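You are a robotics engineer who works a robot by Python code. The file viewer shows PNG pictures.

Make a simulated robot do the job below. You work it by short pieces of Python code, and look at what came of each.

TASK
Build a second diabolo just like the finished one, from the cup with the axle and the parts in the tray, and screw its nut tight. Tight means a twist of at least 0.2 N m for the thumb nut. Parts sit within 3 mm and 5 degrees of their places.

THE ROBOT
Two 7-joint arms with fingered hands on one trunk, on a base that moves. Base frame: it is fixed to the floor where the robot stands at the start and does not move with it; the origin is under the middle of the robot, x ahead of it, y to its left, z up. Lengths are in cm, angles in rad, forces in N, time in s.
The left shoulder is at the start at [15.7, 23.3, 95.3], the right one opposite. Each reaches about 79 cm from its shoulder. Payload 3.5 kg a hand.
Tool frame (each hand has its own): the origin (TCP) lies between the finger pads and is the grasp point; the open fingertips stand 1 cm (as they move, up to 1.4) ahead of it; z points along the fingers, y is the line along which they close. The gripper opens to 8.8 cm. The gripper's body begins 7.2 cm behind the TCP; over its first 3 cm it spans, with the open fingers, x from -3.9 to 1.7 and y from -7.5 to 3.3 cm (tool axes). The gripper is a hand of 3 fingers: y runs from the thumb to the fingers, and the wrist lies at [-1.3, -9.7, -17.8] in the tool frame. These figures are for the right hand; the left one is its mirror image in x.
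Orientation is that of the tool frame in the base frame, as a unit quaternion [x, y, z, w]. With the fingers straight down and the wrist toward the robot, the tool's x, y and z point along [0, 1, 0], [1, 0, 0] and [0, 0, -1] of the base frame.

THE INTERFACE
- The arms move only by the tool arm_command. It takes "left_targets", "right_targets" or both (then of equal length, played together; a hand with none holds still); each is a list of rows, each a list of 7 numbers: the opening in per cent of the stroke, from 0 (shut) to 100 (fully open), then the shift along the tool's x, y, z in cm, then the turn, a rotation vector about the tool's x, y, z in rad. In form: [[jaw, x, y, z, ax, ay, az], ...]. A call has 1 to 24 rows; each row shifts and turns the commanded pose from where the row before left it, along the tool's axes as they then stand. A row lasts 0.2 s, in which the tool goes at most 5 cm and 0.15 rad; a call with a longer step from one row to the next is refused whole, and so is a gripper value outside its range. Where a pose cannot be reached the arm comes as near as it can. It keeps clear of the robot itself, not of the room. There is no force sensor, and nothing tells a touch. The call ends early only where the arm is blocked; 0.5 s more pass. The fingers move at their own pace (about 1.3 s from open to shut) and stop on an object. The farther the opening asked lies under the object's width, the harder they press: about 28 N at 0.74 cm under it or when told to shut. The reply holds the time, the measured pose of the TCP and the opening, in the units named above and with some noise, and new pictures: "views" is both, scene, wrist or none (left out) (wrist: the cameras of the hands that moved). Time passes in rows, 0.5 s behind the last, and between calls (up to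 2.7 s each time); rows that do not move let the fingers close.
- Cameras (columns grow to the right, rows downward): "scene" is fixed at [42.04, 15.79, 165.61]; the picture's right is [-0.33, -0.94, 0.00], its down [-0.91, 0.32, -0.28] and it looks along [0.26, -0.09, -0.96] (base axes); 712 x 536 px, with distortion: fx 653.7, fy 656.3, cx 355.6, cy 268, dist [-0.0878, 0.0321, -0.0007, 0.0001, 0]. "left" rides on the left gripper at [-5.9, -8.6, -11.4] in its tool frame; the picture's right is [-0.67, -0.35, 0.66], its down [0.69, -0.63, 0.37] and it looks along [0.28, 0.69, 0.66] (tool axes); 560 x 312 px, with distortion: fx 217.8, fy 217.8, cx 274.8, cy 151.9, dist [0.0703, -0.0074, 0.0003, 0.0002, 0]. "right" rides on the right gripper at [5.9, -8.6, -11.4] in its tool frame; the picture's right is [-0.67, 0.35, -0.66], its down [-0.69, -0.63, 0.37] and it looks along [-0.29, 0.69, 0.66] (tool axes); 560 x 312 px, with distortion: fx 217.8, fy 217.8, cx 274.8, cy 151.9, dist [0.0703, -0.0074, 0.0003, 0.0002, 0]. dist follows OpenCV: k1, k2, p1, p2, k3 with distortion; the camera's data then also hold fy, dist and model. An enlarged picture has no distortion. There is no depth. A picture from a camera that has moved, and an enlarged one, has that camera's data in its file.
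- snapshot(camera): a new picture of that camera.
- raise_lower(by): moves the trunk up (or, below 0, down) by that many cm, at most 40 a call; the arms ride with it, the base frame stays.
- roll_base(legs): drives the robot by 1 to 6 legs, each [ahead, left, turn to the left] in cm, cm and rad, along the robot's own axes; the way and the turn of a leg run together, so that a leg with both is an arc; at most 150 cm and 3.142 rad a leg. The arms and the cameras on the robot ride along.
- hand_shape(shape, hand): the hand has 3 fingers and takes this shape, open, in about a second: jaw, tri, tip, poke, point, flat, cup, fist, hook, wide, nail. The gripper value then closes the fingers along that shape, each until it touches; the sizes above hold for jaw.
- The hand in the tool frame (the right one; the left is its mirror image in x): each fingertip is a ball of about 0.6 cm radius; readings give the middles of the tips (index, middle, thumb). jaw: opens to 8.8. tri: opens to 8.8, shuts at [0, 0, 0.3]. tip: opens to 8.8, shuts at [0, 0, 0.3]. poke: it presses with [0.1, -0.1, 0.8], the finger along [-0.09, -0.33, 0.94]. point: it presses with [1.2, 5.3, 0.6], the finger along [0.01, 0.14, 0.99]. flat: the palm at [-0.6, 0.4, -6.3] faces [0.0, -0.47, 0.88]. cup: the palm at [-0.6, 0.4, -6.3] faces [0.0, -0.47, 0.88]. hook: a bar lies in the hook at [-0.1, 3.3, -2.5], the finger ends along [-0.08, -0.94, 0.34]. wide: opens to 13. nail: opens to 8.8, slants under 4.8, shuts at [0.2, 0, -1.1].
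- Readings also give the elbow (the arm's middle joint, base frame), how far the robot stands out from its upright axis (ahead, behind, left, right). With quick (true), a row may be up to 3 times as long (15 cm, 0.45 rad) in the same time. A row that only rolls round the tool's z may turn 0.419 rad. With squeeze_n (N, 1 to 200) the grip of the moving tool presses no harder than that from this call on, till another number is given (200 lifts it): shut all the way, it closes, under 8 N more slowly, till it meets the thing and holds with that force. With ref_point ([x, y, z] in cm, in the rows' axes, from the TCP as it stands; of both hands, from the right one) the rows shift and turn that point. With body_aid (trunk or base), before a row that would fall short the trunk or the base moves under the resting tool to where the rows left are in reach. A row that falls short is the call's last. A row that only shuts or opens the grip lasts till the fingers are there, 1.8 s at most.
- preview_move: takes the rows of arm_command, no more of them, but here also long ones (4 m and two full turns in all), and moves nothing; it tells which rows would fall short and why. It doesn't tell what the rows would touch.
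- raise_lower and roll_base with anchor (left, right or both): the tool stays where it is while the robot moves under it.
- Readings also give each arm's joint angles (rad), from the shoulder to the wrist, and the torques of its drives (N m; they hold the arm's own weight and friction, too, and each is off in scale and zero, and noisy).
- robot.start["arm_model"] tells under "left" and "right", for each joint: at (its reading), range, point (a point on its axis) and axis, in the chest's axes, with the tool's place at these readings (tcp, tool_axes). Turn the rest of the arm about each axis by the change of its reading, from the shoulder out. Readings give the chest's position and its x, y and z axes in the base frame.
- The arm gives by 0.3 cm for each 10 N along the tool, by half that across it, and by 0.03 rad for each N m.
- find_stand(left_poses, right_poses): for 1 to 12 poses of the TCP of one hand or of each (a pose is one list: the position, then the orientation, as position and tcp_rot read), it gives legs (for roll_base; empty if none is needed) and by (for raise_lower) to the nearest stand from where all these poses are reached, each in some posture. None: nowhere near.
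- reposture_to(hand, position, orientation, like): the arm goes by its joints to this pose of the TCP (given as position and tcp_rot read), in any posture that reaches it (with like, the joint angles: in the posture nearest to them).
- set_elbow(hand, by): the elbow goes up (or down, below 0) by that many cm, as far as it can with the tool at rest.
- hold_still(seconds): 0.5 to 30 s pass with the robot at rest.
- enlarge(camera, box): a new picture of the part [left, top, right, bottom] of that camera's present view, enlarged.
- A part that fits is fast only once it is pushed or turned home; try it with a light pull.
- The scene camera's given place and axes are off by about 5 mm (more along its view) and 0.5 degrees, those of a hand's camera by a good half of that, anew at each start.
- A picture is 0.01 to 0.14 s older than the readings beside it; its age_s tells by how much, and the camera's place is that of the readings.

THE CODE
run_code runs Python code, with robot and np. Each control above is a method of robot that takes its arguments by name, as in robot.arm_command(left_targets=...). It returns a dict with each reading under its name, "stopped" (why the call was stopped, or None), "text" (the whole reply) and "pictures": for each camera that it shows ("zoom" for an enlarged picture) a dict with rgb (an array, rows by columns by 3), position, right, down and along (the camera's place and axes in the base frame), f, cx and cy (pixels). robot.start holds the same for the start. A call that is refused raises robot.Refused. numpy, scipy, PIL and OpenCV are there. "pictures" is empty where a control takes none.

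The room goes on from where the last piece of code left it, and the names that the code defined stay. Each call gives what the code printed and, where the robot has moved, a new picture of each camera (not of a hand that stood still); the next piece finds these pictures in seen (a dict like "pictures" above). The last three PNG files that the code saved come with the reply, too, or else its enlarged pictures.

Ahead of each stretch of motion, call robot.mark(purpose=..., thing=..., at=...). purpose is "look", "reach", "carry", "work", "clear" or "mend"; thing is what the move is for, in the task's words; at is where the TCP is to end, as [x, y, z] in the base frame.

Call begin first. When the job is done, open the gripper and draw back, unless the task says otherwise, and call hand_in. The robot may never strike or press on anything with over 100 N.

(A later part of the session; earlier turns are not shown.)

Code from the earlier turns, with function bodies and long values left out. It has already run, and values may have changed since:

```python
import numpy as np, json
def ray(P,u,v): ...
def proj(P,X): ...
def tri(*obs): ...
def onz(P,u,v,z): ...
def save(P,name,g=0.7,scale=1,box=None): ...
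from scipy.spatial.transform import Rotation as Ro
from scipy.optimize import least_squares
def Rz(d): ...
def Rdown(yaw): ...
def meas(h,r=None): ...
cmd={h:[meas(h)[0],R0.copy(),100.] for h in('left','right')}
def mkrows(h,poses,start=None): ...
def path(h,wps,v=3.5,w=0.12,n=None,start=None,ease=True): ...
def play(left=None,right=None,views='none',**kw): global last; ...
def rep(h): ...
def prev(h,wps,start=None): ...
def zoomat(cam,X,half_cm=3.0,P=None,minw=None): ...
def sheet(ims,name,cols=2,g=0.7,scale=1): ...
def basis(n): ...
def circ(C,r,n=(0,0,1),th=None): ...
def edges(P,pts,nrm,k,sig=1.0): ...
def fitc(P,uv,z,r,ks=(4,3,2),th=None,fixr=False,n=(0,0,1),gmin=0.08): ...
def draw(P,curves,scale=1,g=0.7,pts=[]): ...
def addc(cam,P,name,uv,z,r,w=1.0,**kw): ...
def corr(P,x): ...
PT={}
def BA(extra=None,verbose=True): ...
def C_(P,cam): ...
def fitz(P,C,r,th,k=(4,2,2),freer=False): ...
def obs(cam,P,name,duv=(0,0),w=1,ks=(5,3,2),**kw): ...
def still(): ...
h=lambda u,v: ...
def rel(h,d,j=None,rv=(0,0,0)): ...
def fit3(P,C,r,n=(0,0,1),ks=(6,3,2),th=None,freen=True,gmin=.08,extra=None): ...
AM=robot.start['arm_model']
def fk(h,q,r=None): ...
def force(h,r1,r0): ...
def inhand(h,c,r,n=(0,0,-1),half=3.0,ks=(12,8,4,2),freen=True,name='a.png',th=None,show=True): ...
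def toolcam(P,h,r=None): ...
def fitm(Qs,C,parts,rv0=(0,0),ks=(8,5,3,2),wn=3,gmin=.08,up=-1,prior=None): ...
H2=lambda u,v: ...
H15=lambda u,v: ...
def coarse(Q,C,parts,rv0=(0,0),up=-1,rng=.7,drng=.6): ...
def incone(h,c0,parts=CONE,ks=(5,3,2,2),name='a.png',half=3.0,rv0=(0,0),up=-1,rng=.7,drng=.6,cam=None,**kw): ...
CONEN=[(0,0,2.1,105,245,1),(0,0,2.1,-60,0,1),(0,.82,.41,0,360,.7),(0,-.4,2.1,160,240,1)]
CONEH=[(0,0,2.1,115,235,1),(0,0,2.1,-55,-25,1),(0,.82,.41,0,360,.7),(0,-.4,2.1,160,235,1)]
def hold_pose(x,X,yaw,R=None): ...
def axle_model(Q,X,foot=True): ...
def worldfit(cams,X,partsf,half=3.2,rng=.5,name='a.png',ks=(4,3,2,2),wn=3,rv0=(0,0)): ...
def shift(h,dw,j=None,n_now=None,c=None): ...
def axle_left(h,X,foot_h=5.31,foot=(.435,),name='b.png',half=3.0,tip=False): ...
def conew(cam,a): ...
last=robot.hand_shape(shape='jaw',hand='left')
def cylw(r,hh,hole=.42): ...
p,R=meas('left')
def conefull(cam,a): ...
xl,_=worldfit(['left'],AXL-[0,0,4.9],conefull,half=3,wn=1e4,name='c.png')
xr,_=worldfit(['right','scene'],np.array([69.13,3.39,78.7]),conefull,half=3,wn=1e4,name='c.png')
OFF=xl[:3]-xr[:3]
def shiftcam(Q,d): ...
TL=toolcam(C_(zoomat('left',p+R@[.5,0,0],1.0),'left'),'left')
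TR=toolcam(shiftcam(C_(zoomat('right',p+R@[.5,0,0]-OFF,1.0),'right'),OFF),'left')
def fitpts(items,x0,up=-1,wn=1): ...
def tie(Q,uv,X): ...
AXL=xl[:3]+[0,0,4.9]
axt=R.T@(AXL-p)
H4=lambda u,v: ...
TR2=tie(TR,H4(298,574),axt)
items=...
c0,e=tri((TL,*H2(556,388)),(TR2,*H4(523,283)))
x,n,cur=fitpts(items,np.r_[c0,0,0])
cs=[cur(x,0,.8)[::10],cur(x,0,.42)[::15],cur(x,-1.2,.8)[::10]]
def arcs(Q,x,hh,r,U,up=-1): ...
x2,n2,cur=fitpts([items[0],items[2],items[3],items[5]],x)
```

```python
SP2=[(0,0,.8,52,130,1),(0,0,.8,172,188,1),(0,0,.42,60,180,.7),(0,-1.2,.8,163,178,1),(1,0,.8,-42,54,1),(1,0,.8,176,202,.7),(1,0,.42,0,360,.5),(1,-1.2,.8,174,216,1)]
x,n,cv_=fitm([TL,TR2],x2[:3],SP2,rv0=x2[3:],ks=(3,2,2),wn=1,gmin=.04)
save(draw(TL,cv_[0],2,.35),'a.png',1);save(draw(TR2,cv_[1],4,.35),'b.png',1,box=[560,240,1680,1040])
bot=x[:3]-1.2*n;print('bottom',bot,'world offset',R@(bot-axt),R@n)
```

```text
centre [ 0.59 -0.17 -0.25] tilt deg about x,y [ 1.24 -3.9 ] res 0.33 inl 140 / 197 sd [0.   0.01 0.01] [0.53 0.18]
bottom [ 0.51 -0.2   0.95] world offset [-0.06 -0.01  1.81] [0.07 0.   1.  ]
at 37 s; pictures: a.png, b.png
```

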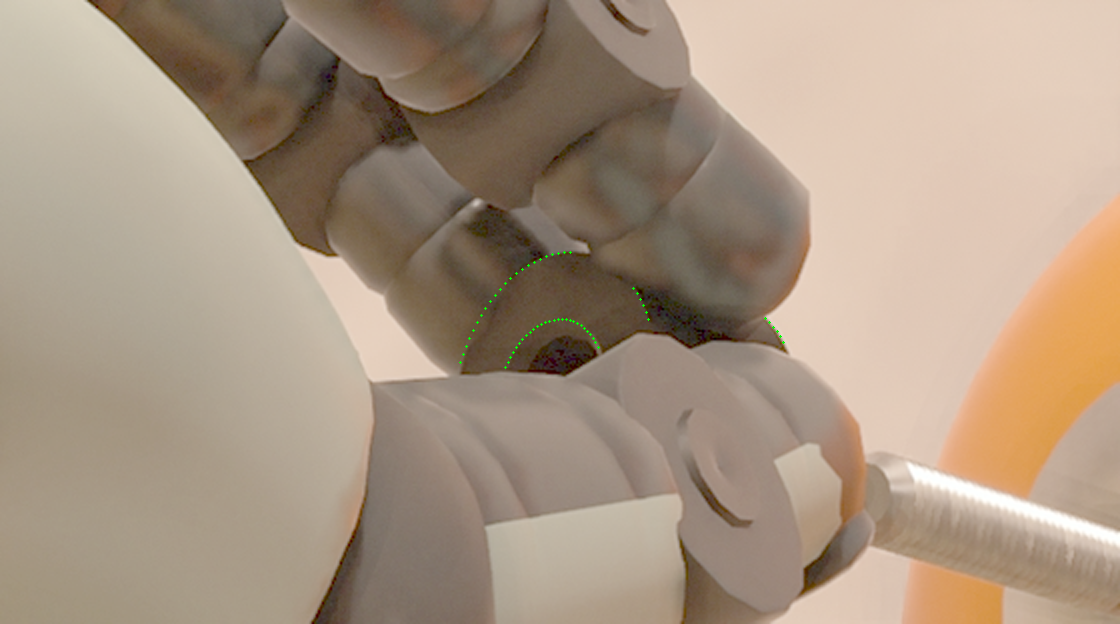

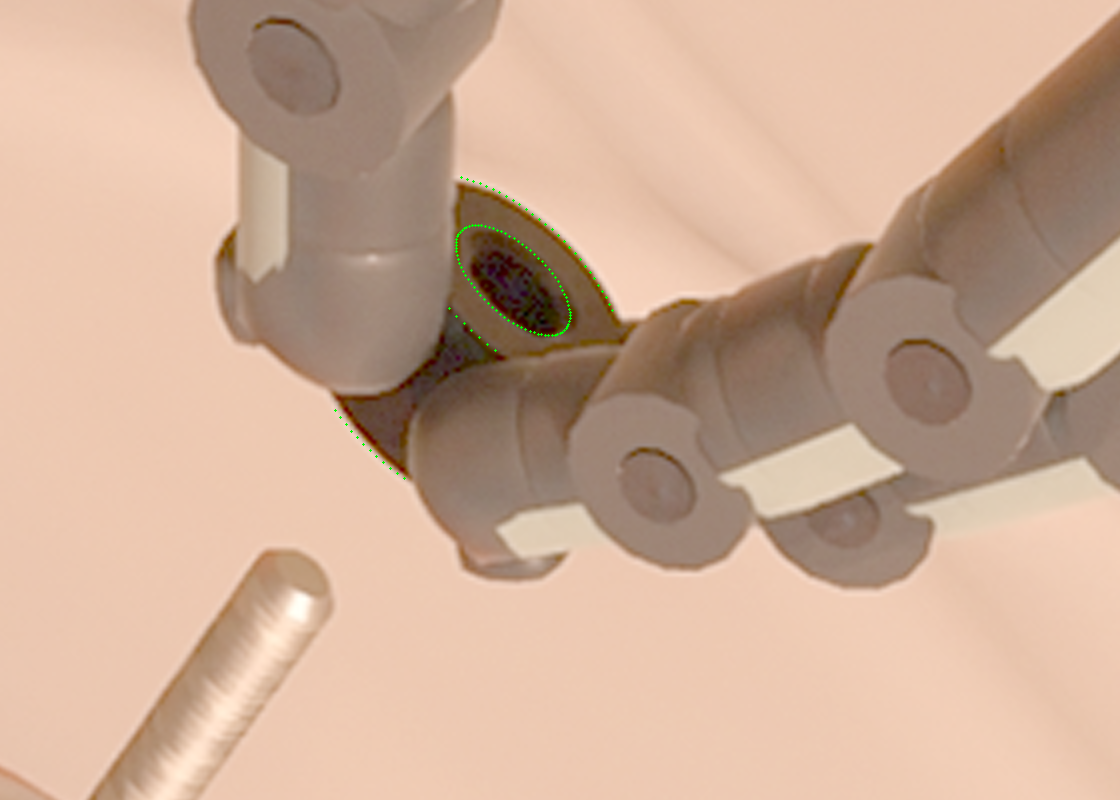

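```python
robot.mark(purpose='carry',thing='spacer',at=[68.3,3.1,82.0])
nn=R@n;nn=nn*[.9,.9,1];nn/=np.linalg.norm(nn)
r=play(left=path('left',[shift('left',[.06,.01,-1.5],n_now=nn,c=bot)],v=1.0,n=4))
def axle_now(h='left',half=3):
    xl,_=worldfit([h],AXL-[0,0,4.9],conefull,half=half,wn=1e4,name='c.png',rng=.4);return xl[:3]+[0,0,4.9]
A=axle_now();p,R=meas('left');print('offset',p+R@bot-A,R@n)
save(zoomat('right',A,1.5),'a.png',.4,2)
```

```text
left p [68.42  3.09 84.52] err [-0.02 -0.11  0.01] rot err deg [-0.04  0.33  0.17] gap 0.72 
  tips [[-0.48, 0.34, 0.2], [0.86, 0.97, 0.31], [0.04, -0.95, 0.21]] 
  q [1.726, 0.686, -0.717, 1.267, 1.929, -1.604, 0.094] elbow [44.81, 30.52, 91.83]
coarse [68.78  3.45 78.53] 0
centre [68.72  3.48 78.64] tilt deg about x,y [-0.  0.] res 0.01 inl 175 / 177 sd [0.   0.   0.01] [0. 0.]
offset [ 0.17 -0.02  0.05] [0.01 0.   1.  ]
at 39 s; pictures: scene, left, c.png, a.png
```

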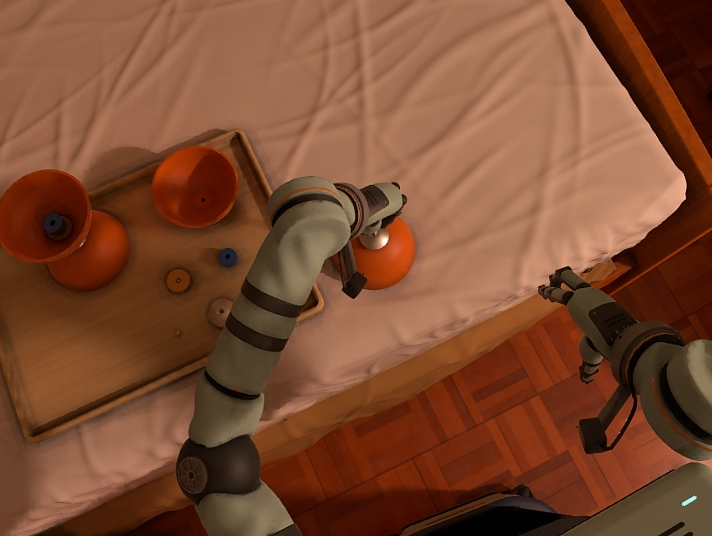

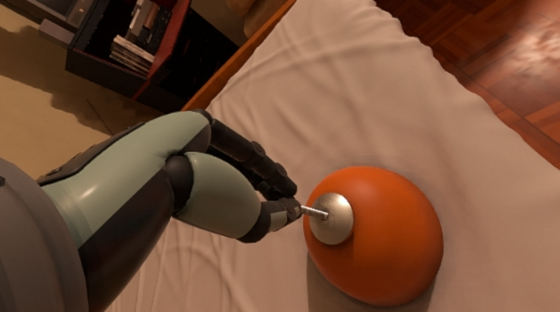

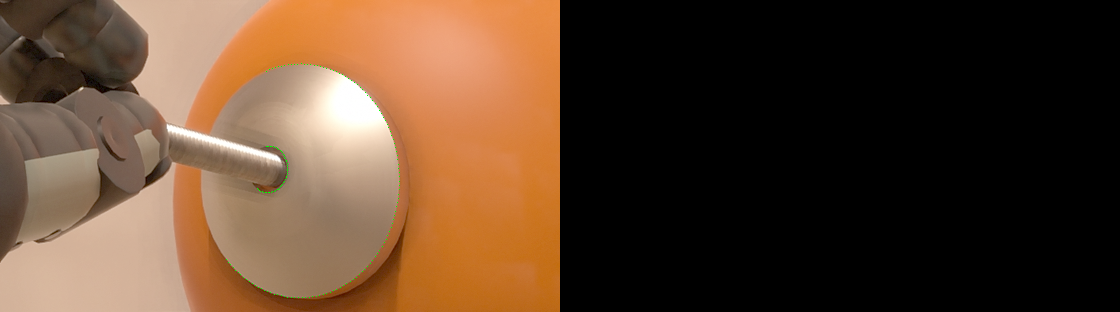

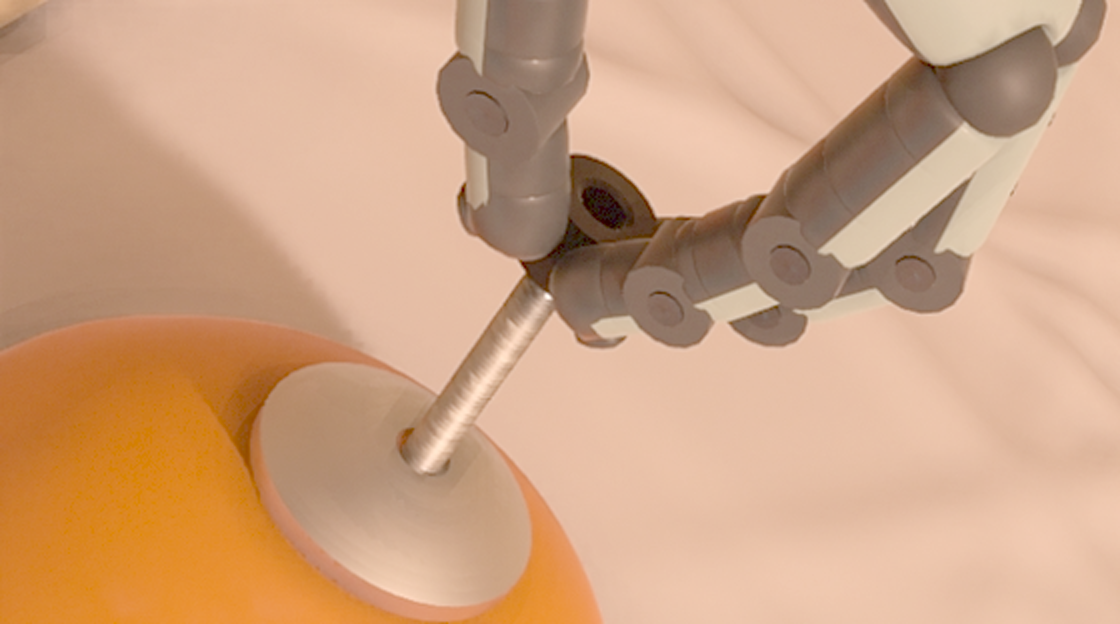

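```python
ref=last
r=play(left=[shift('left',[-.13,0,0]),shift('left',[-.13,0,-.3]),shift('left',[-.13,0,-.75])])
A=axle_now();p,R=meas('left');print('offset',p+R@bot-A,force('left',last,ref)[0])
save(zoomat('right',A,1.5),'a.png',.4,2)
```

```text
left p [68.22  3.13 83.95] err [-0.09 -0.07  0.19] rot err deg [0.1  0.23 0.17] gap 0.81 
  tips [[-0.48, 0.34, 0.2], [0.86, 0.97, 0.31], [0.04, -0.95, 0.21]] 
  q [1.712, 0.686, -0.717, 1.279, 1.918, -1.593, 0.093] elbow [45.01, 30.9, 91.71]
coarse [68.79  3.42 78.56] 0
centre [68.75  3.45 78.63] tilt deg about x,y [-0.  0.] res 0.02 inl 177 / 177 sd [0.01 0.   0.01] [0. 0.]
offset [-0.06  0.05 -0.5 ] [-0.22  0.86  1.42]
at 40 s; pictures: scene, left, c.png, a.png
```

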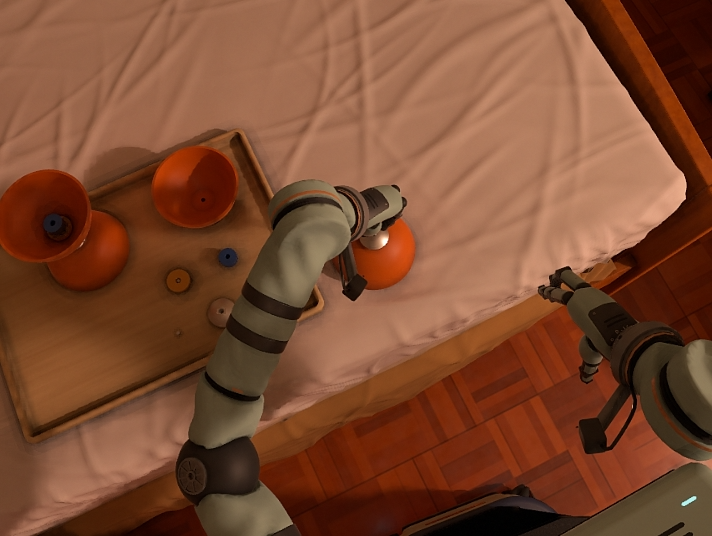

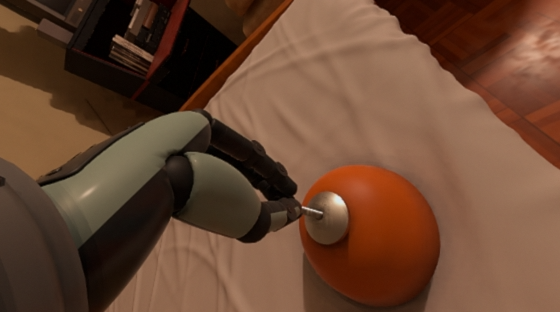

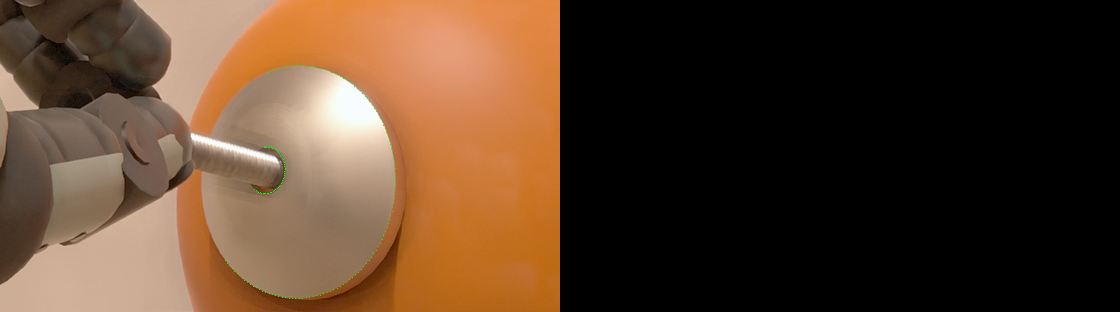

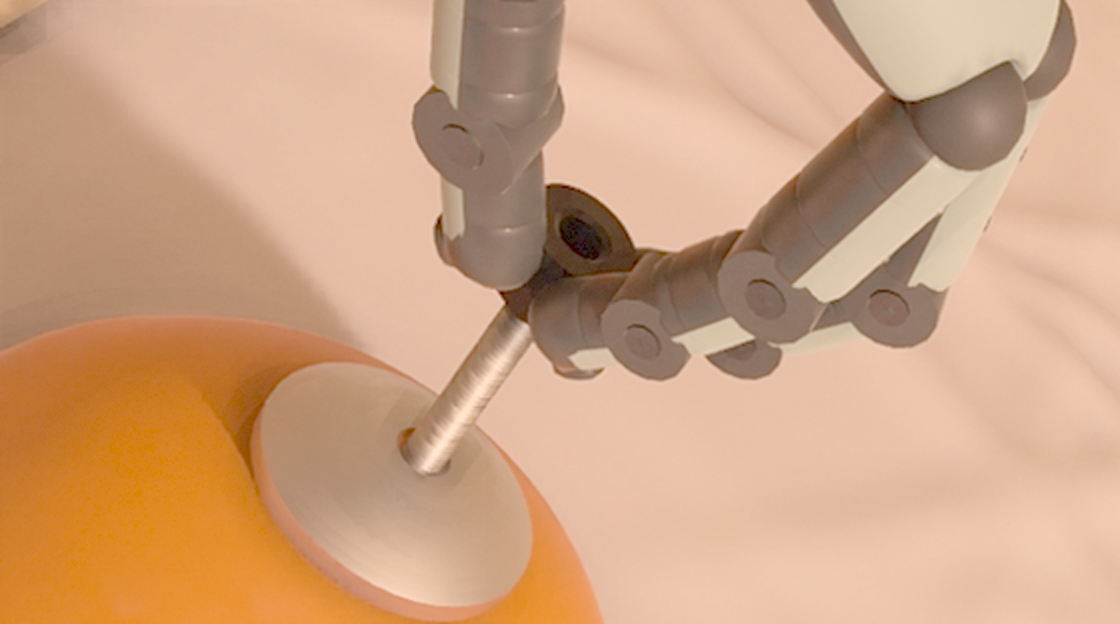

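```python
r=play(left=path('left',[shift('left',[.03,-.03,-3.0])],v=.8,n=5))
print(force('left',last,ref)[0])
save(zoomat('right',A-[0,0,2],1.5),'a.png',.4,2)
robot.mark(purpose='clear',thing='spacer',at=[68.3,3.1,87.0])
r=play(left=[shift('left',[0,0,0],38)])
save(zoomat('right',A-[0,0,2],1.5),'b.png',.4,2)
A=axle_now()
```

```text
left p [68.36  3.12 80.81] err [ 0.02 -0.05  0.05] rot err deg [0.1  0.23 0.17] gap 0.17 
  tips [[-0.5, 0.25, 0.32], [0.98, 0.62, 0.28], [-0.13, -0.72, 0.13]] 
  q [1.653, 0.672, -0.723, 1.29, 1.864, -1.541, 0.056] elbow [44.35, 30.72, 89.93]
[-1.01 -0.24  0.91]
left p [68.39  3.15 80.79] err [ 0.05 -0.02  0.03] rot err deg [-0.04  0.33  0.17] gap 3.16 
  tips [[-0.59, 2.26, 0.29], [0.97, 2.2, 0.26], [0.11, -2.44, 0.29]] 
  q [1.653, 0.672, -0.721, 1.29, 1.864, -1.541, 0.056] elbow [44.35, 30.72, 89.93]
coarse [69.11  3.5  78.77] 0
centre [69.19  3.49 78.68] tilt deg about x,y [-0.  0.] res 0.69 inl 48 / 108 sd [0.02 0.01 0.03] [0. 0.]
at 42 s; pictures: scene, left, a.png, b.png, c.png
```

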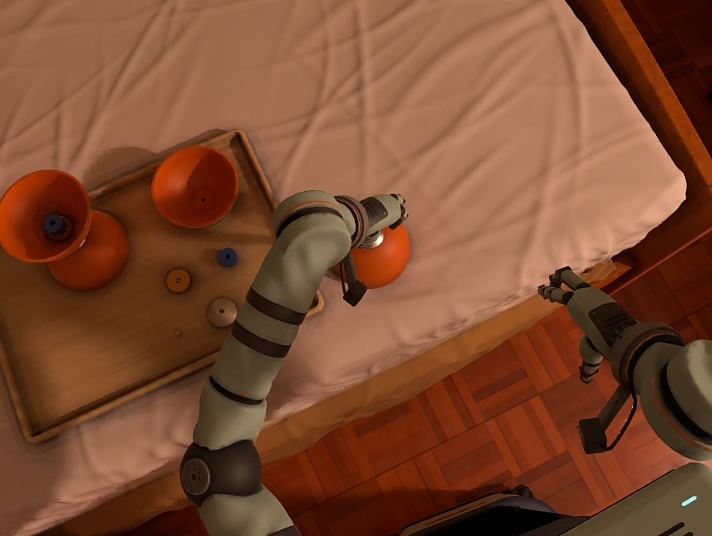

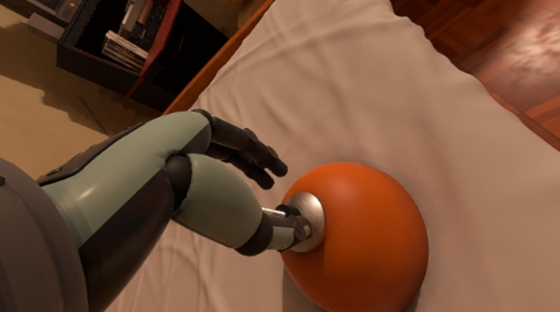

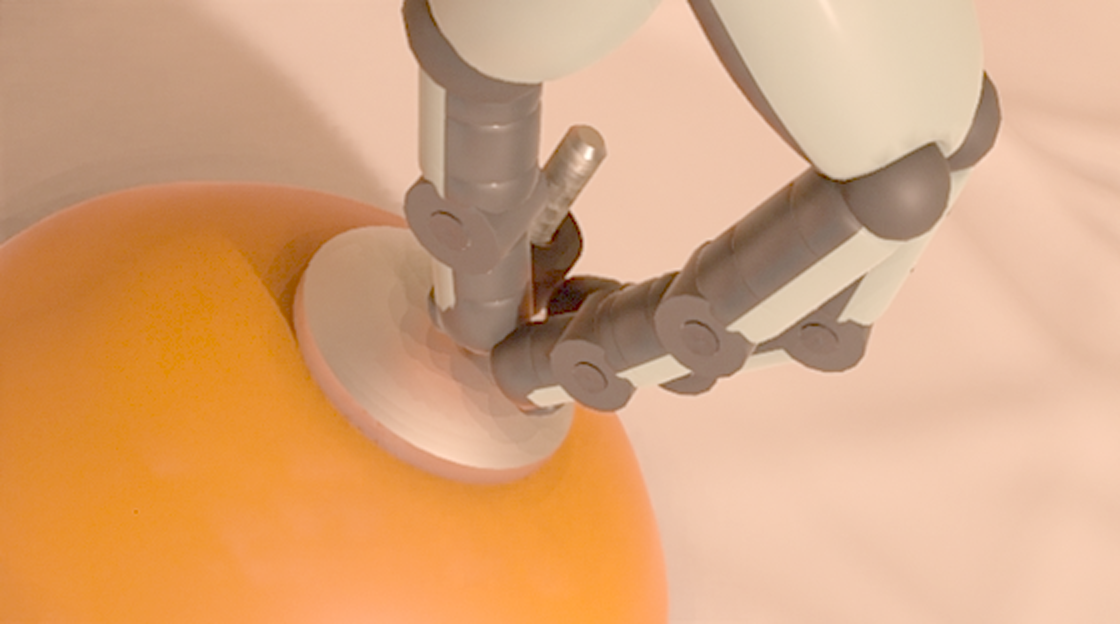

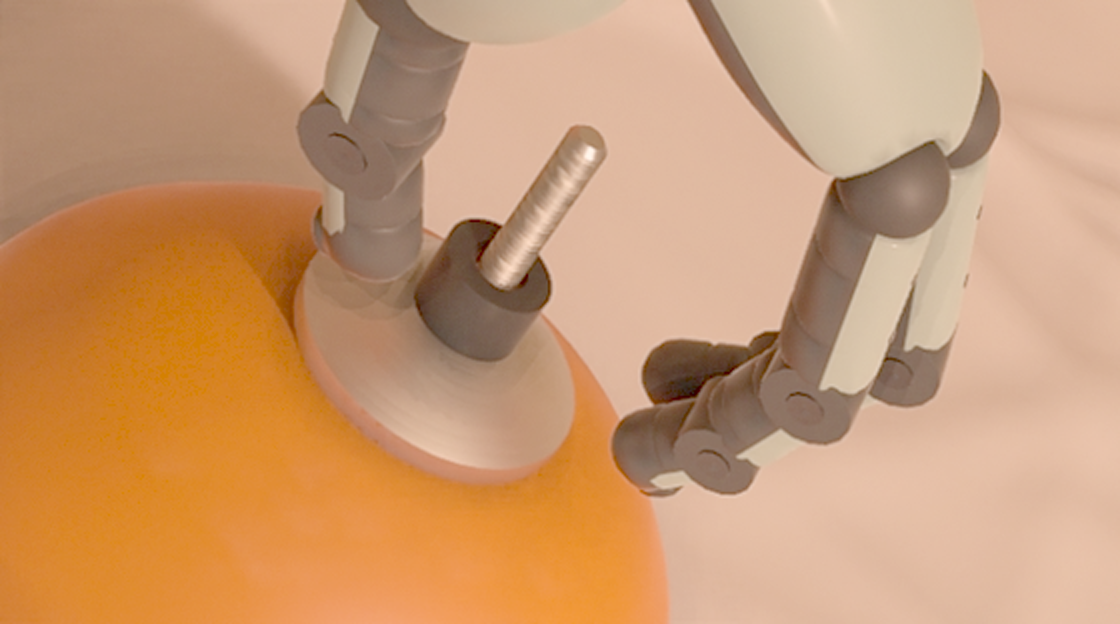

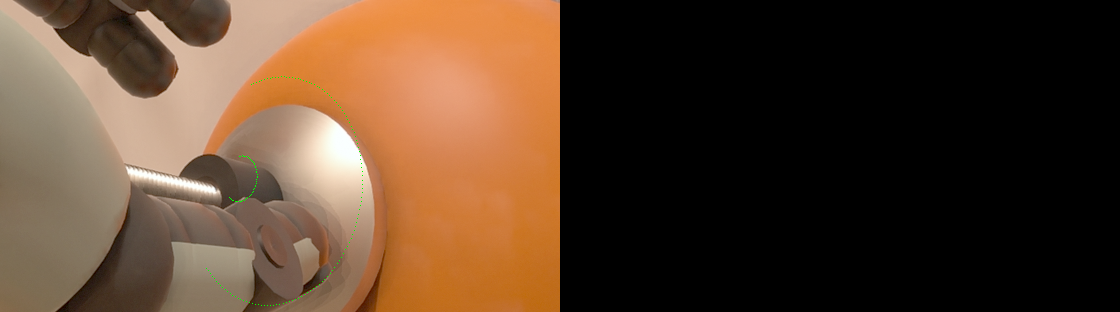

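```python
def ik(h,p,R,q0,iters=60,margin=.08):
    rg=np.array(AM[h]['range']);q=np.array(q0,float)
    def f(q):
        pp,RR,J,pts=fk(h,q);return np.r_[(pp-p)*1.0,Ro.from_matrix(RR@R.T).as_rotvec()*30,(q-q0)*.3]
    s=least_squares(f,np.clip(q,rg[:,0]+margin+1e-3,rg[:,1]-margin-1e-3),bounds=(rg[:,0]+margin,rg[:,1]-margin),max_nfev=iters)
    return s.x,np.linalg.norm(s.fun[:6])
def track(h,poses,q0):
    q=np.array(q0,float);worst=0;mm=9;tot=0;rg=np.array(AM[h]['range'])
    for p,R,_ in poses:
        q2,e=ik(h,p,R,q);tot+=np.abs(q2-q).sum();q=q2;worst=max(worst,e);mm=min(mm,(q-rg[:,0]).min(),(rg[:,1]-q).min())
    return q,worst,mm,tot
def frame(z,y):
    z=np.array(z,float);z/=np.linalg.norm(z);y=np.array(y,float);y=y-z*(y@z);y/=np.linalg.norm(y);return np.c_[np.cross(y,z),y,z]
def HO(az,el,roll):
    z=np.array([np.cos(np.radians(az))*np.cos(np.radians(el)),np.sin(np.radians(az))*np.cos(np.radians(el)),np.sin(np.radians(el))])
    fw=np.cross([0,0,1],z);fw/=np.linalg.norm(fw);up=np.cross(z,fw)
    y=lambda a:fw*np.cos(np.radians(a))+up*np.sin(np.radians(a))
    return frame(z,y(roll)),frame(-z,y(roll-90)),frame(-z,y(roll+90))
qL=last['left_joint angles'];qR=last['right_joint angles']
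sL=[np.array([67,27.5,80.]),Rdown(-60),0];qL0,_=ik('left',sL[0],sL[1],np.array(qL))
H=np.array([60,8,93.])
for az,el,roll in[(-90,0,90),(-90,0,60),(-90,0,45),(-90,0,0),(-90,0,-45),(-75,0,60),(-75,-15,60),(-90,-15,45)]:
    RL,RR1,RR2=HO(az,el,roll)
    q,e,m,t=track('left',path('left',[(H,RL,0)],v=6,w=.25,start=sL,ease=False),qL0);print((az,el,roll),'L',q,round(e,2),round(m,2),round(t,1),fk('left',q)[3][[3,5]].round(0).tolist())
    for RR in(RR1,RR2):
        if RR[0,1]<-.3: continue
        q,e,m,t=track('right',path('right',[(H,RR,0)],v=6,w=.25,ease=False),qR)
        q2,e2,m2,t2=track('right',path('right',[([69,4,88],Rdown(60),0)],v=6,w=.25,start=[H,RR,0],ease=False),q)
        print('     R y',RR[:,1],q,round(e,2),round(m,2),round(t,1),'|',round(e2,2),round(m2,2),round(t2,1),fk('right',q)[3][[3,5]].round(0).tolist())
```

```text
(-90, 0, 90) L [ 1.03  0.34  0.1   1.47  2.78 -1.37 -0.84] 0.0 0.08 3.6 [[35.0, 29.0, 72.0], [61.0, 26.0, 83.0]]
     R y [1. 0. 0.] [ 1.23  0.58 -0.58  1.95 -2.78  0.72 -1.31] 0.03 0.08 7.1 | 7.5 0.08 6.9 [[39.0, -33.0, 78.0], [50.0, -10.0, 92.0]]
(-90, 0, 60) L [ 0.89  0.43  0.02  1.72  2.48 -0.87 -0.42] 0.0 0.39 3.4 [[32.0, 32.0, 70.0], [56.0, 26.0, 84.0]]
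     R y [ 0.87  0.   -0.5 ] [ 1.67  0.91 -1.02  1.95 -2.48  0.7  -0.61] 0.0 0.32 5.5 | 7.5 0.08 7.1 [[43.0, -37.0, 92.0], [51.0, -10.0, 97.0]]
(-90, 0, 45) L [ 0.86  0.57 -0.08  1.84  2.3  -0.61 -0.12] 0.0 0.45 3.5 [[31.0, 36.0, 72.0], [54.0, 26.0, 85.0]]
     R y [ 0.71  0.   -0.71] [ 1.79  0.95 -1.1   1.89 -2.14  0.71 -0.62] 0.0 0.35 5.1 | 7.5 0.08 6.4 [[43.0, -37.0, 96.0], [52.0, -10.0, 99.0]]
(-90, 0, 0) L [ 0.95  0.98 -0.29  2.05  1.41 -0.52  1.65] 0.02 0.47 6.1 [[32.0, 45.0, 80.0], [50.0, 26.0, 92.0]]
     R y [ 0.  0. -1.] [ 1.94  0.89 -1.17  1.57 -1.29  1.03 -0.86] 0.0 0.31 4.9 | 7.5 0.08 6.5 [[44.0, -34.0, 99.0], [59.0, -10.0, 103.0]]
     R y [0. 0. 1.] [ 1.38  0.57 -0.81  1.37 -2.64 -0.92 -1.86] 0.11 0.08 9.8 | 0.53 0.08 6.8 [[42.0, -31.0, 81.0], [61.0, -10.0, 83.0]]
(-90, 0, -45) L [ 1.48  1.38 -0.85  1.99  1.99 -0.66  2.21] 0.01 0.46 5.5 [[34.0, 48.0, 95.0], [52.0, 26.0, 99.0]]
     R y [0.71 0.   0.71] [ 1.18  0.55 -0.64  1.75 -2.7  -0.08 -1.7 ] 0.03 0.08 8.4 | 0.53 0.08 7.1 [[38.0, -32.0, 76.0], [54.0, -10.0, 85.0]]
(-75, 0, 60) L [ 0.79  0.38  0.01  1.92  2.09 -0.56 -0.4 ] 0.0 0.59 4.0 [[29.0, 32.0, 68.0], [52.0, 24.0, 84.0]]
     R y [ 0.84  0.22 -0.5 ] [ 1.75  0.94 -1.11  1.76 -1.58  0.46 -1.39] 0.0 0.34 4.7 | 7.5 0.08 5.6 [[43.0, -37.0, 94.0], [56.0, -12.0, 97.0]]
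(-75, -15, 60) L [ 0.86  0.68 -0.1   1.99  1.8  -0.51  0.02] 0.0 0.53 3.8 [[31.0, 39.0, 73.0], [51.0, 26.0, 89.0]]
     R y [ 0.8   0.35 -0.48] [ 1.55  0.87 -0.98  1.75 -1.36  0.29 -1.54] 0.0 0.33 5.5 | 7.5 0.08 6.4 [[42.0, -37.0, 89.0], [56.0, -12.0, 92.0]]
(-90, -15, 45) L [ 0.95  0.8  -0.17  1.87  2.13 -0.63  0.12] 0.0 0.53 3.3 [[33.0, 41.0, 77.0], [54.0, 27.0, 90.0]]
     R y [ 0.71  0.18 -0.68] [ 1.55  0.87 -0.93  1.9  -2.29  0.52 -0.48] 0.01 0.34 6.2 | 7.5 0.08 7.8 [[42.0, -37.0, 89.0], [52.0, -11.0, 94.0]]
at 42 s; pictures: none, as the robot has not moved
```

```python
RL,RR,_=HO(-90,0,45)
H=np.array([60,6,92.])
q,e,m,t=track('right',path('right',[(H,RR,0)],v=6,w=.25,ease=False),qR);print(q,e,m)
for yaw in(20,40,60):
    qq=q
    for p_,R_,_ in path('right',[([69,4,87],Rdown(yaw),0)],v=6,w=.3,start=[H,RR,0],ease=False):
        qq,e=ik('right',p_,R_,qq);print(yaw,qq,round(e,2))
    prev('right',[(H+[0,-6,0],RR,0),(H,RR,0),(H+[0,-5,0],RR,0),([69,4,87],Rdown(yaw),0),([69,4,81],Rdown(yaw),0)])
```

```text
[ 1.77  1.01 -1.12  1.92 -2.1   0.66 -0.64] 0.0045496401888030814 0.3414546082459857
20 [ 1.85  0.99 -1.17  1.8  -1.88  0.76 -1.1 ] 0.01
20 [ 1.94  0.95 -1.22  1.68 -1.79  0.88 -1.47] 0.0
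20 [ 2.03  0.9  -1.29  1.57 -1.77  1.   -1.78] 0.0
20 [ 2.12  0.84 -1.37  1.46 -1.78  1.09 -2.04] 0.0
20 [ 2.2   0.77 -1.46  1.38 -1.83  1.15 -2.25] 0.0
20 [ 2.26  0.7  -1.55  1.31 -1.88  1.18 -2.44] 0.0
20 [ 2.31  0.63 -1.63  1.27 -1.96  1.19 -2.59] 0.0
every row is in reach
right fingertips at the last pose, as now bent (base frame): [[73.3, 6.0, 81.0], [73.9, 4.7, 80.9], [64.2, 2.1, 81.1]]
40 [ 1.82  0.99 -1.14  1.79 -1.83  0.73 -1.19] 0.01
40 [ 1.88  0.94 -1.17  1.65 -1.71  0.84 -1.66] 0.01
40 [ 1.95  0.89 -1.21  1.52 -1.66  0.96 -2.04] 0.0
40 [ 2.03  0.83 -1.27  1.41 -1.67  1.05 -2.36] 0.0
40 [ 2.1   0.77 -1.34  1.31 -1.7   1.11 -2.63] 0.0
40 [ 2.16  0.72 -1.41  1.25 -1.75  1.14 -2.87] 0.0
40 [ 2.37  0.69 -1.78  1.29 -1.58  0.9  -2.92] 1.22
right hand would fall short: row 4 (row 4: joint 7 at its end (1 is at the shoulder); short by 0.3 cm and 0.07 rad; another posture of the arm reaches the last pose; with body_aid the robot looks for a place from which the rows are in reach)
right fingertips at the last pose, as now bent (base frame): [[72.3, 7.4, 81.0], [73.3, 6.4, 80.9], [65.0, 0.6, 81.1]]
60 [ 1.78  0.98 -1.12  1.79 -1.81  0.68 -1.21] 0.01
60 [ 1.8   0.94 -1.1   1.65 -1.64  0.79 -1.73] 0.01
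60 [ 1.85  0.88 -1.1   1.51 -1.56  0.92 -2.16] 0.01
60 [ 1.9   0.83 -1.13  1.38 -1.54  1.03 -2.54] 0.0
60 [ 1.97  0.77 -1.17  1.26 -1.55  1.12 -2.87] 0.0
60 [ 2.07  0.79 -1.34  1.34 -1.57  1.03 -2.92] 2.75
60 [ 2.23  0.8  -1.59  1.44 -1.57  0.85 -2.92] 5.46
60 [ 2.41  0.76 -1.87  1.51 -1.57  0.64 -2.92] 7.27
right hand would fall short: row 4, 5 (row 4: joint 7 at its end (1 is at the shoulder); short by 3.5 cm and 0.716 rad; another posture of the arm reaches the last pose; with body_aid the robot looks for a place from which the rows are in reach)
right fingertips at the last pose, as now bent (base frame): [[70.9, 8.3, 81.0], [72.2, 7.7, 80.9], [66.4, -0.5, 81.0]]
at 42 s; pictures: scene
```

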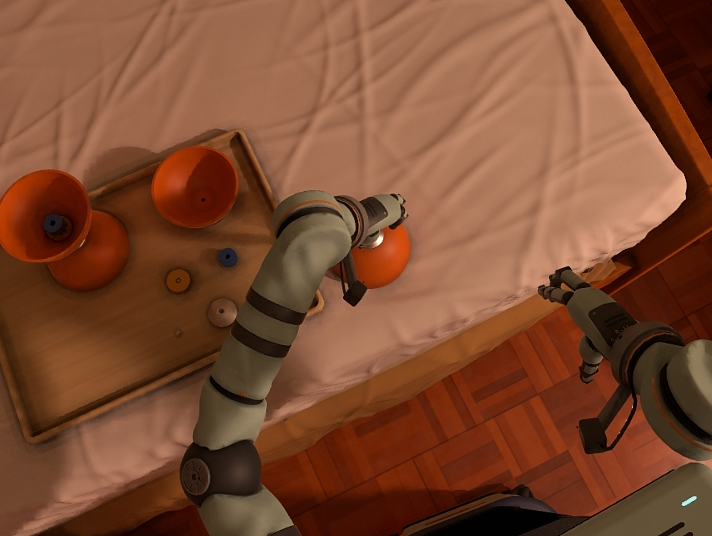

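```python
p0,R0c,_=cmd['left']
robot.mark(purpose='reach',thing='second cone washer',at=[66.8,27.5,72.2])
wps=[(p0+[0,0,5.2],R0c,50),([68.0,10,86.5],Rdown(-66),60),([67.2,22,82],Rdown(-60),70),([66.8,27.5,76.3],Rdown(-60),70)]
r=play(left=path('left',wps,v=3.0))
last=robot.hand_shape(shape='nail',hand='left');cmd['left'][2]=100;rep('left')
p,R=meas('left')
x,n,T=incone('left',R.T@(PT['c1rim'][0]-[.2,0,0]-p),[(0,0,2.1,60,250,1),(0,0,2.1,-30,60,1),(0,.82,.41,0,360,.7),(0,-.4,2.1,160,240,1)],half=3.2)
```

```text
left p [66.81 27.39 76.41] err [ 0.01 -0.11  0.11] rot err deg [-0.33 -0.09  0.27] gap 6.29 
  tips [[-0.61, 3.68, 0.39], [0.94, 3.68, 0.29], [-0.02, -3.73, 0.26]] 
  q [1.274, 1.117, -0.492, 1.384, 2.094, -1.562, -0.178] elbow [35.73, 44.81, 88.06]
left p [66.79 27.4  76.4 ] err [-0.01 -0.1   0.1 ] rot err deg [-0.19 -0.17  0.27] gap 7.43 
  tips [[-0.12, 4.94, 0.21], [0.81, -0.34, -3.56], [-0.02, -5.05, 0.03]] 
  q [1.274, 1.117, -0.492, 1.384, 2.094, -1.562, -0.178] elbow [35.73, 44.81, 88.06]
centre [-0.02 -0.06  3.04] tilt deg about x,y [ 0.25 -0.  ] res 0.18 inl 253 / 268 sd [0.   0.01 0.01] [0.09 0.11]
  world [66.76 27.43 73.36]
at 47 s; pictures: scene, left, a.png
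```

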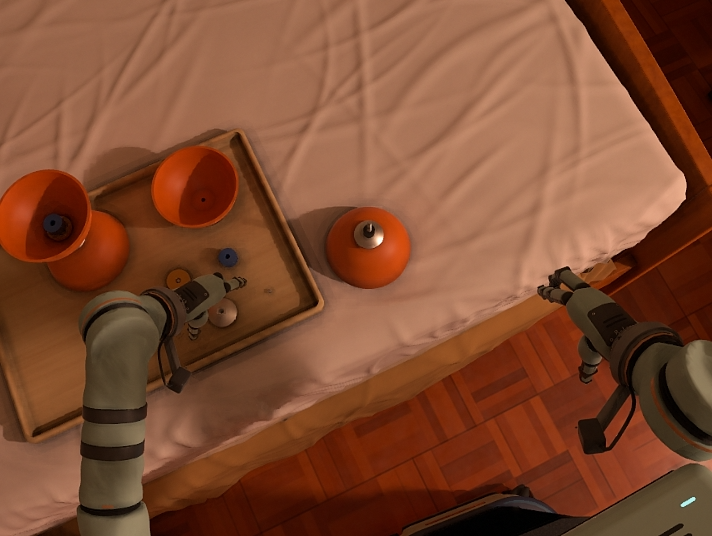

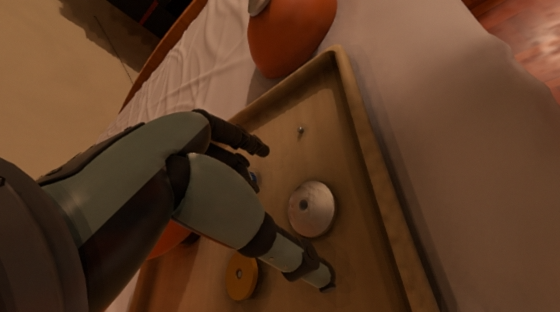

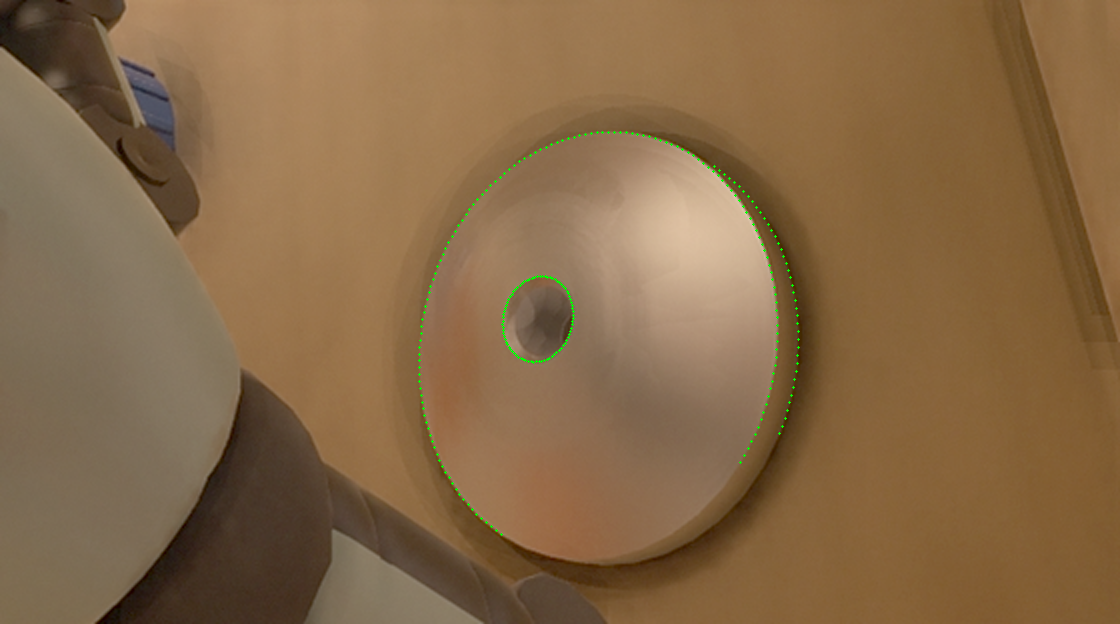

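```python
ref=last
r=play(left=[rel('left',[.08,-.06,z],54.5) for z in(.3,.9,1.7,2.6,3.4,3.9,4.1)])
print(force('left',last,ref)[0])
x,n,T=incone('left',[-.1,0,-1.05],CONEN,half=3.4)
```

```text
left p [66.73 27.71 72.39] err [-0.11  0.12  0.19] rot err deg [-0.08 -0.14  0.27] gap 4.78 
  tips [[0.02, 2.98, -1.16], [0.72, -0.27, -3.88], [-0.03, -2.98, -1.11]] 
  q [1.204, 1.073, -0.489, 1.36, 2.03, -1.496, -0.253] elbow [35.45, 44.34, 85.66]
[-0.64  1.3   3.2 ]
centre [-0.1   0.29 -0.9 ] tilt deg about x,y [ 0.01 -0.19] res 0.18 inl 211 / 224 sd [0.01 0.01 0.01] [0.14 0.14]
  world [66.79 27.41 73.29]
at 51 s; pictures: scene, left, a.png
```

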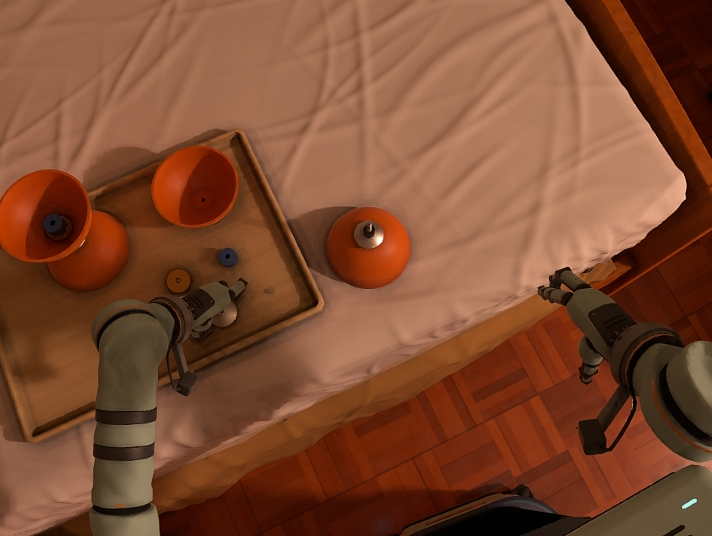

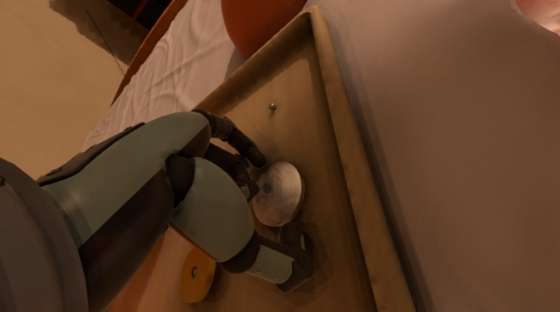

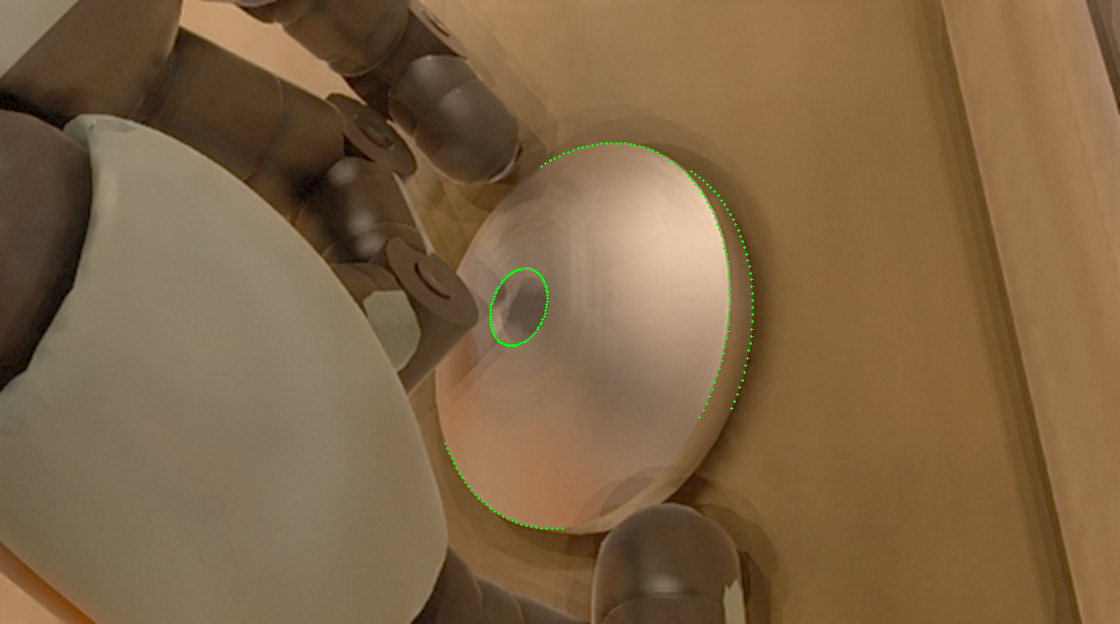

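```python
r=play(left=[rel('left',[0,.18,.13]),rel('left',[0,.18,.13],0)],squeeze_n=5)
print(force('left',last,ref)[0])
x,n,T=incone('left',x[:3],CONEH,half=3.2,name='b.png')
robot.mark(purpose='carry',thing='second cone washer',at=[60,6,92.])
r=play(left=[rel('left',[0,0,-.5]),rel('left',[0,0,-1.2]),rel('left',[0,0,-2.0])])
x,n,T=incone('left',x[:3],CONEH,half=3.2)
```

```text
left p [66.87 27.48 72.27] err [-0.06  0.04  0.2 ] rot err deg [-0.08 -0.14  0.27] gap 3.94 
  tips [[-0.18, 2.36, -1.14], [0.8, -0.26, -3.83], [0.05, -2.61, -1.2]] 
  q [1.206, 1.07, -0.489, 1.358, 2.026, -1.492, -0.255] elbow [35.48, 44.34, 85.69]
[-0.21  0.96  5.64]
centre [-0.18 -0.04 -1.15] tilt deg about x,y [-0.19  0.11] res 0.23 inl 189 / 201 sd [0.01 0.01 0.01] [0.18 0.21]
  world [66.69 27.43 73.41]
left p [66.86 27.61 74.12] err [-0.07  0.17  0.05] rot err deg [-0.08 -0.14  0.27] gap 3.57 
  tips [[-0.08, 2.34, -1.03], [0.71, -0.32, -4.61], [-0.08, -2.51, -1.05]] 
  q [1.234, 1.091, -0.489, 1.368, 2.058, -1.524, -0.223] elbow [35.53, 44.62, 86.66]
centre [-0.31  0.05 -0.88] tilt deg about x,y [-0.08  0.8 ] res 0.1 inl 186 / 198 sd [0.   0.01 0.01] [0.18 0.19]
  world [66.62 27.41 75.  ]
at 53 s; pictures: scene, left, b.png, a.png
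```

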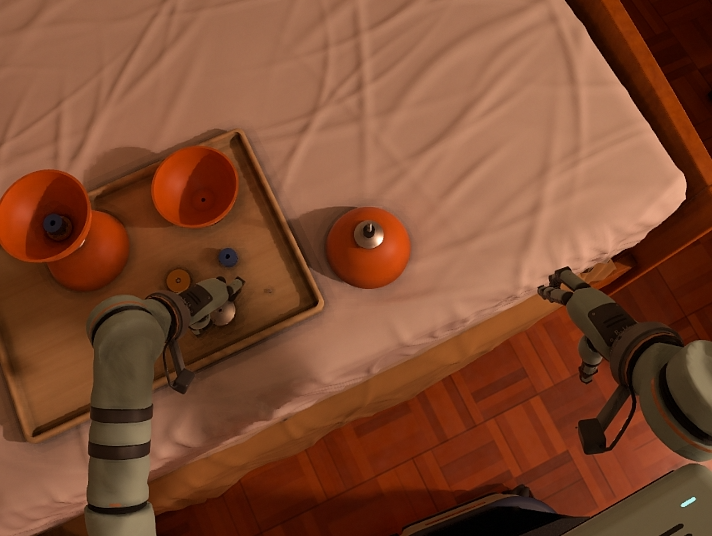

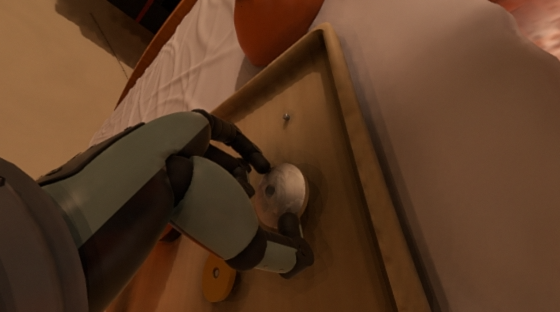

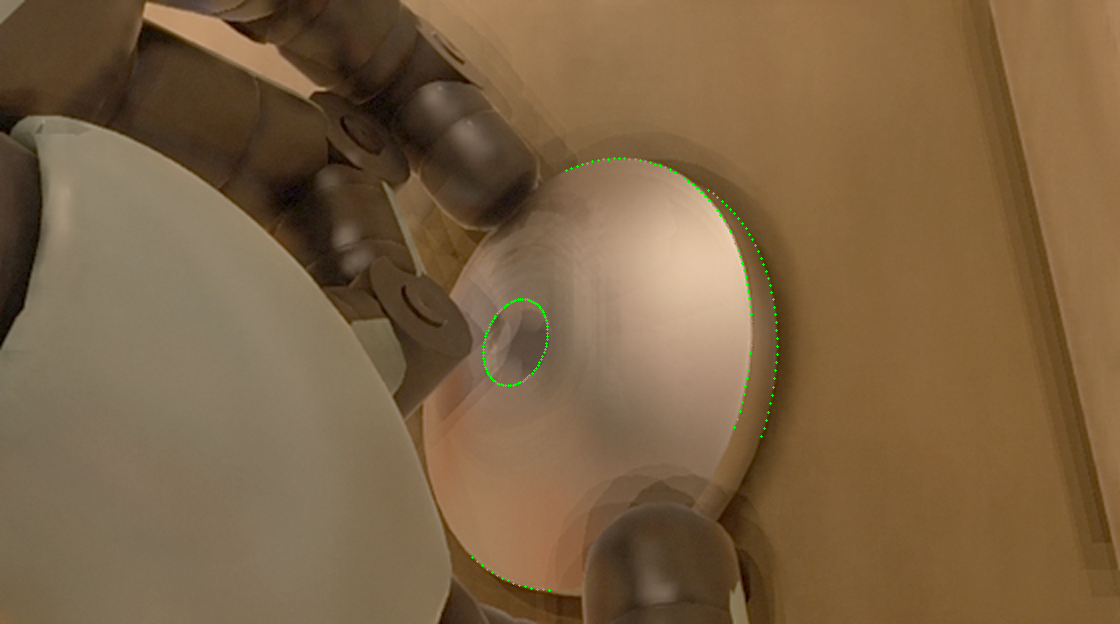

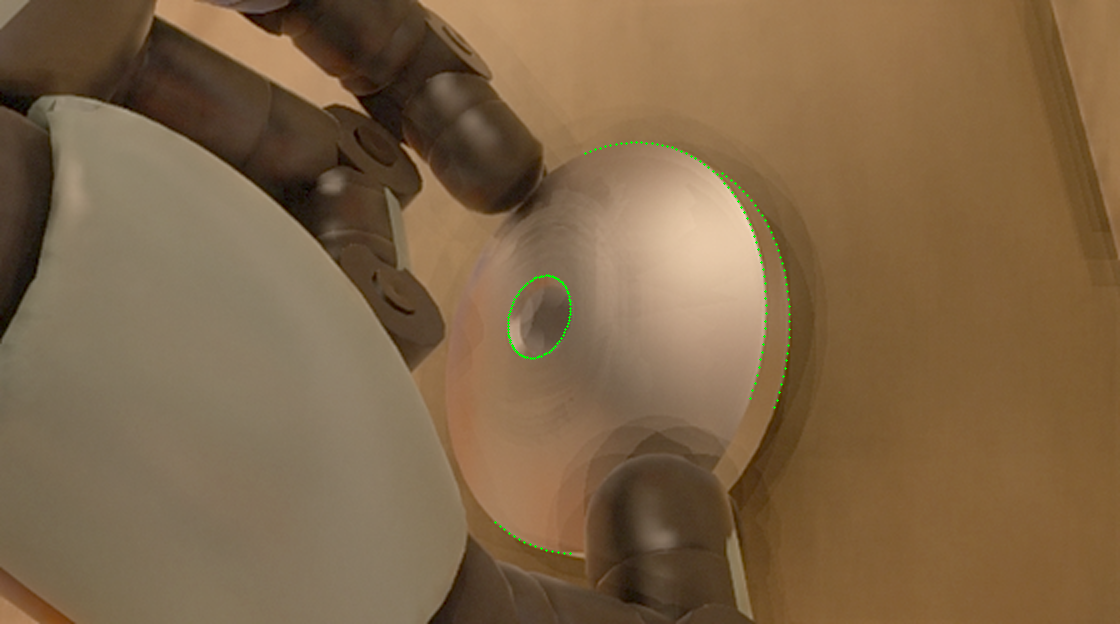

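```python
def slerp(A,B,f): return A@Ro.from_rotvec(Ro.from_matrix(A.T@B).as_rotvec()*f).as_matrix()
H=np.array([60,6,92.]);RLs=cmd['left'][1]
wl=[([66,25,81],slerp(RLs,RL,.12),0),([63.5,17,89],slerp(RLs,RL,.55),0),(H,RL,0)]
wr=[(H+[0,-5.5,0],RR,72)]
pl=path('left',wl,v=2.5,w=.1);pr=path('right',wr,n=len(pl))
print(len(pl))
r=robot.preview_move(left_targets=mkrows('left',pl),right_targets=mkrows('right',pr));print(r['text'])
if 'every row' in r['text']:
    r=play(left=pl,right=pr)
    x,n,T=incone('left',x[:3],CONEH,half=3.2,rv0=x[3:])
    p,R=meas('left');save(zoomat('right',p,4.5),'b.png',.55,2);save(zoomat('scene',p-[0,2,0],5),'c.png',.55,1.5)
```

```text
19
every row is in reach
left fingertips at the last pose, as now bent (base frame): [[61.6, 6.9, 93.8], [60.3, 10.6, 91.4], [58.2, 7.0, 90.4]]
right fingertips at the last pose, as now bent (base frame): [[63.7, 0.5, 89.0], [62.8, 0.6, 88.0], [56.4, 0.4, 95.7]]
left p [60.17  5.91 92.07] err [ 0.17 -0.09  0.07] rot err deg [0.06 0.08 0.15] gap 3.39 
  tips [[-0.06, 2.16, -1.1], [0.67, -0.19, -4.57], [0.01, -2.56, -1.07]] 
  q [0.86, 0.525, -0.122, 1.84, 2.238, -0.574, -0.134] elbow [30.77, 34.92, 71.13]
right p [59.75  0.31 92.26] err [-0.25 -0.19  0.26] rot err deg [0.26 0.18 0.02] gap 6.44 
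  tips [[0.5, 3.72, 0.41], [-0.86, 3.81, 0.32], [-0.02, -3.83, 0.29]] 
  q [1.705, 1.194, -1.094, 1.997, -1.874, 0.581, -0.805] elbow [38.28, -42.86, 96.63]
centre [-0.34 -0.17 -0.61] tilt deg about x,y [-1.13  8.14] res 0.18 inl 162 / 189 sd [0.   0.01 0.01] [0.18 0.25]
  world [59.81  6.52 92.19]
at 58 s; pictures: scene, right, left, a.png, b.png, c.png
```

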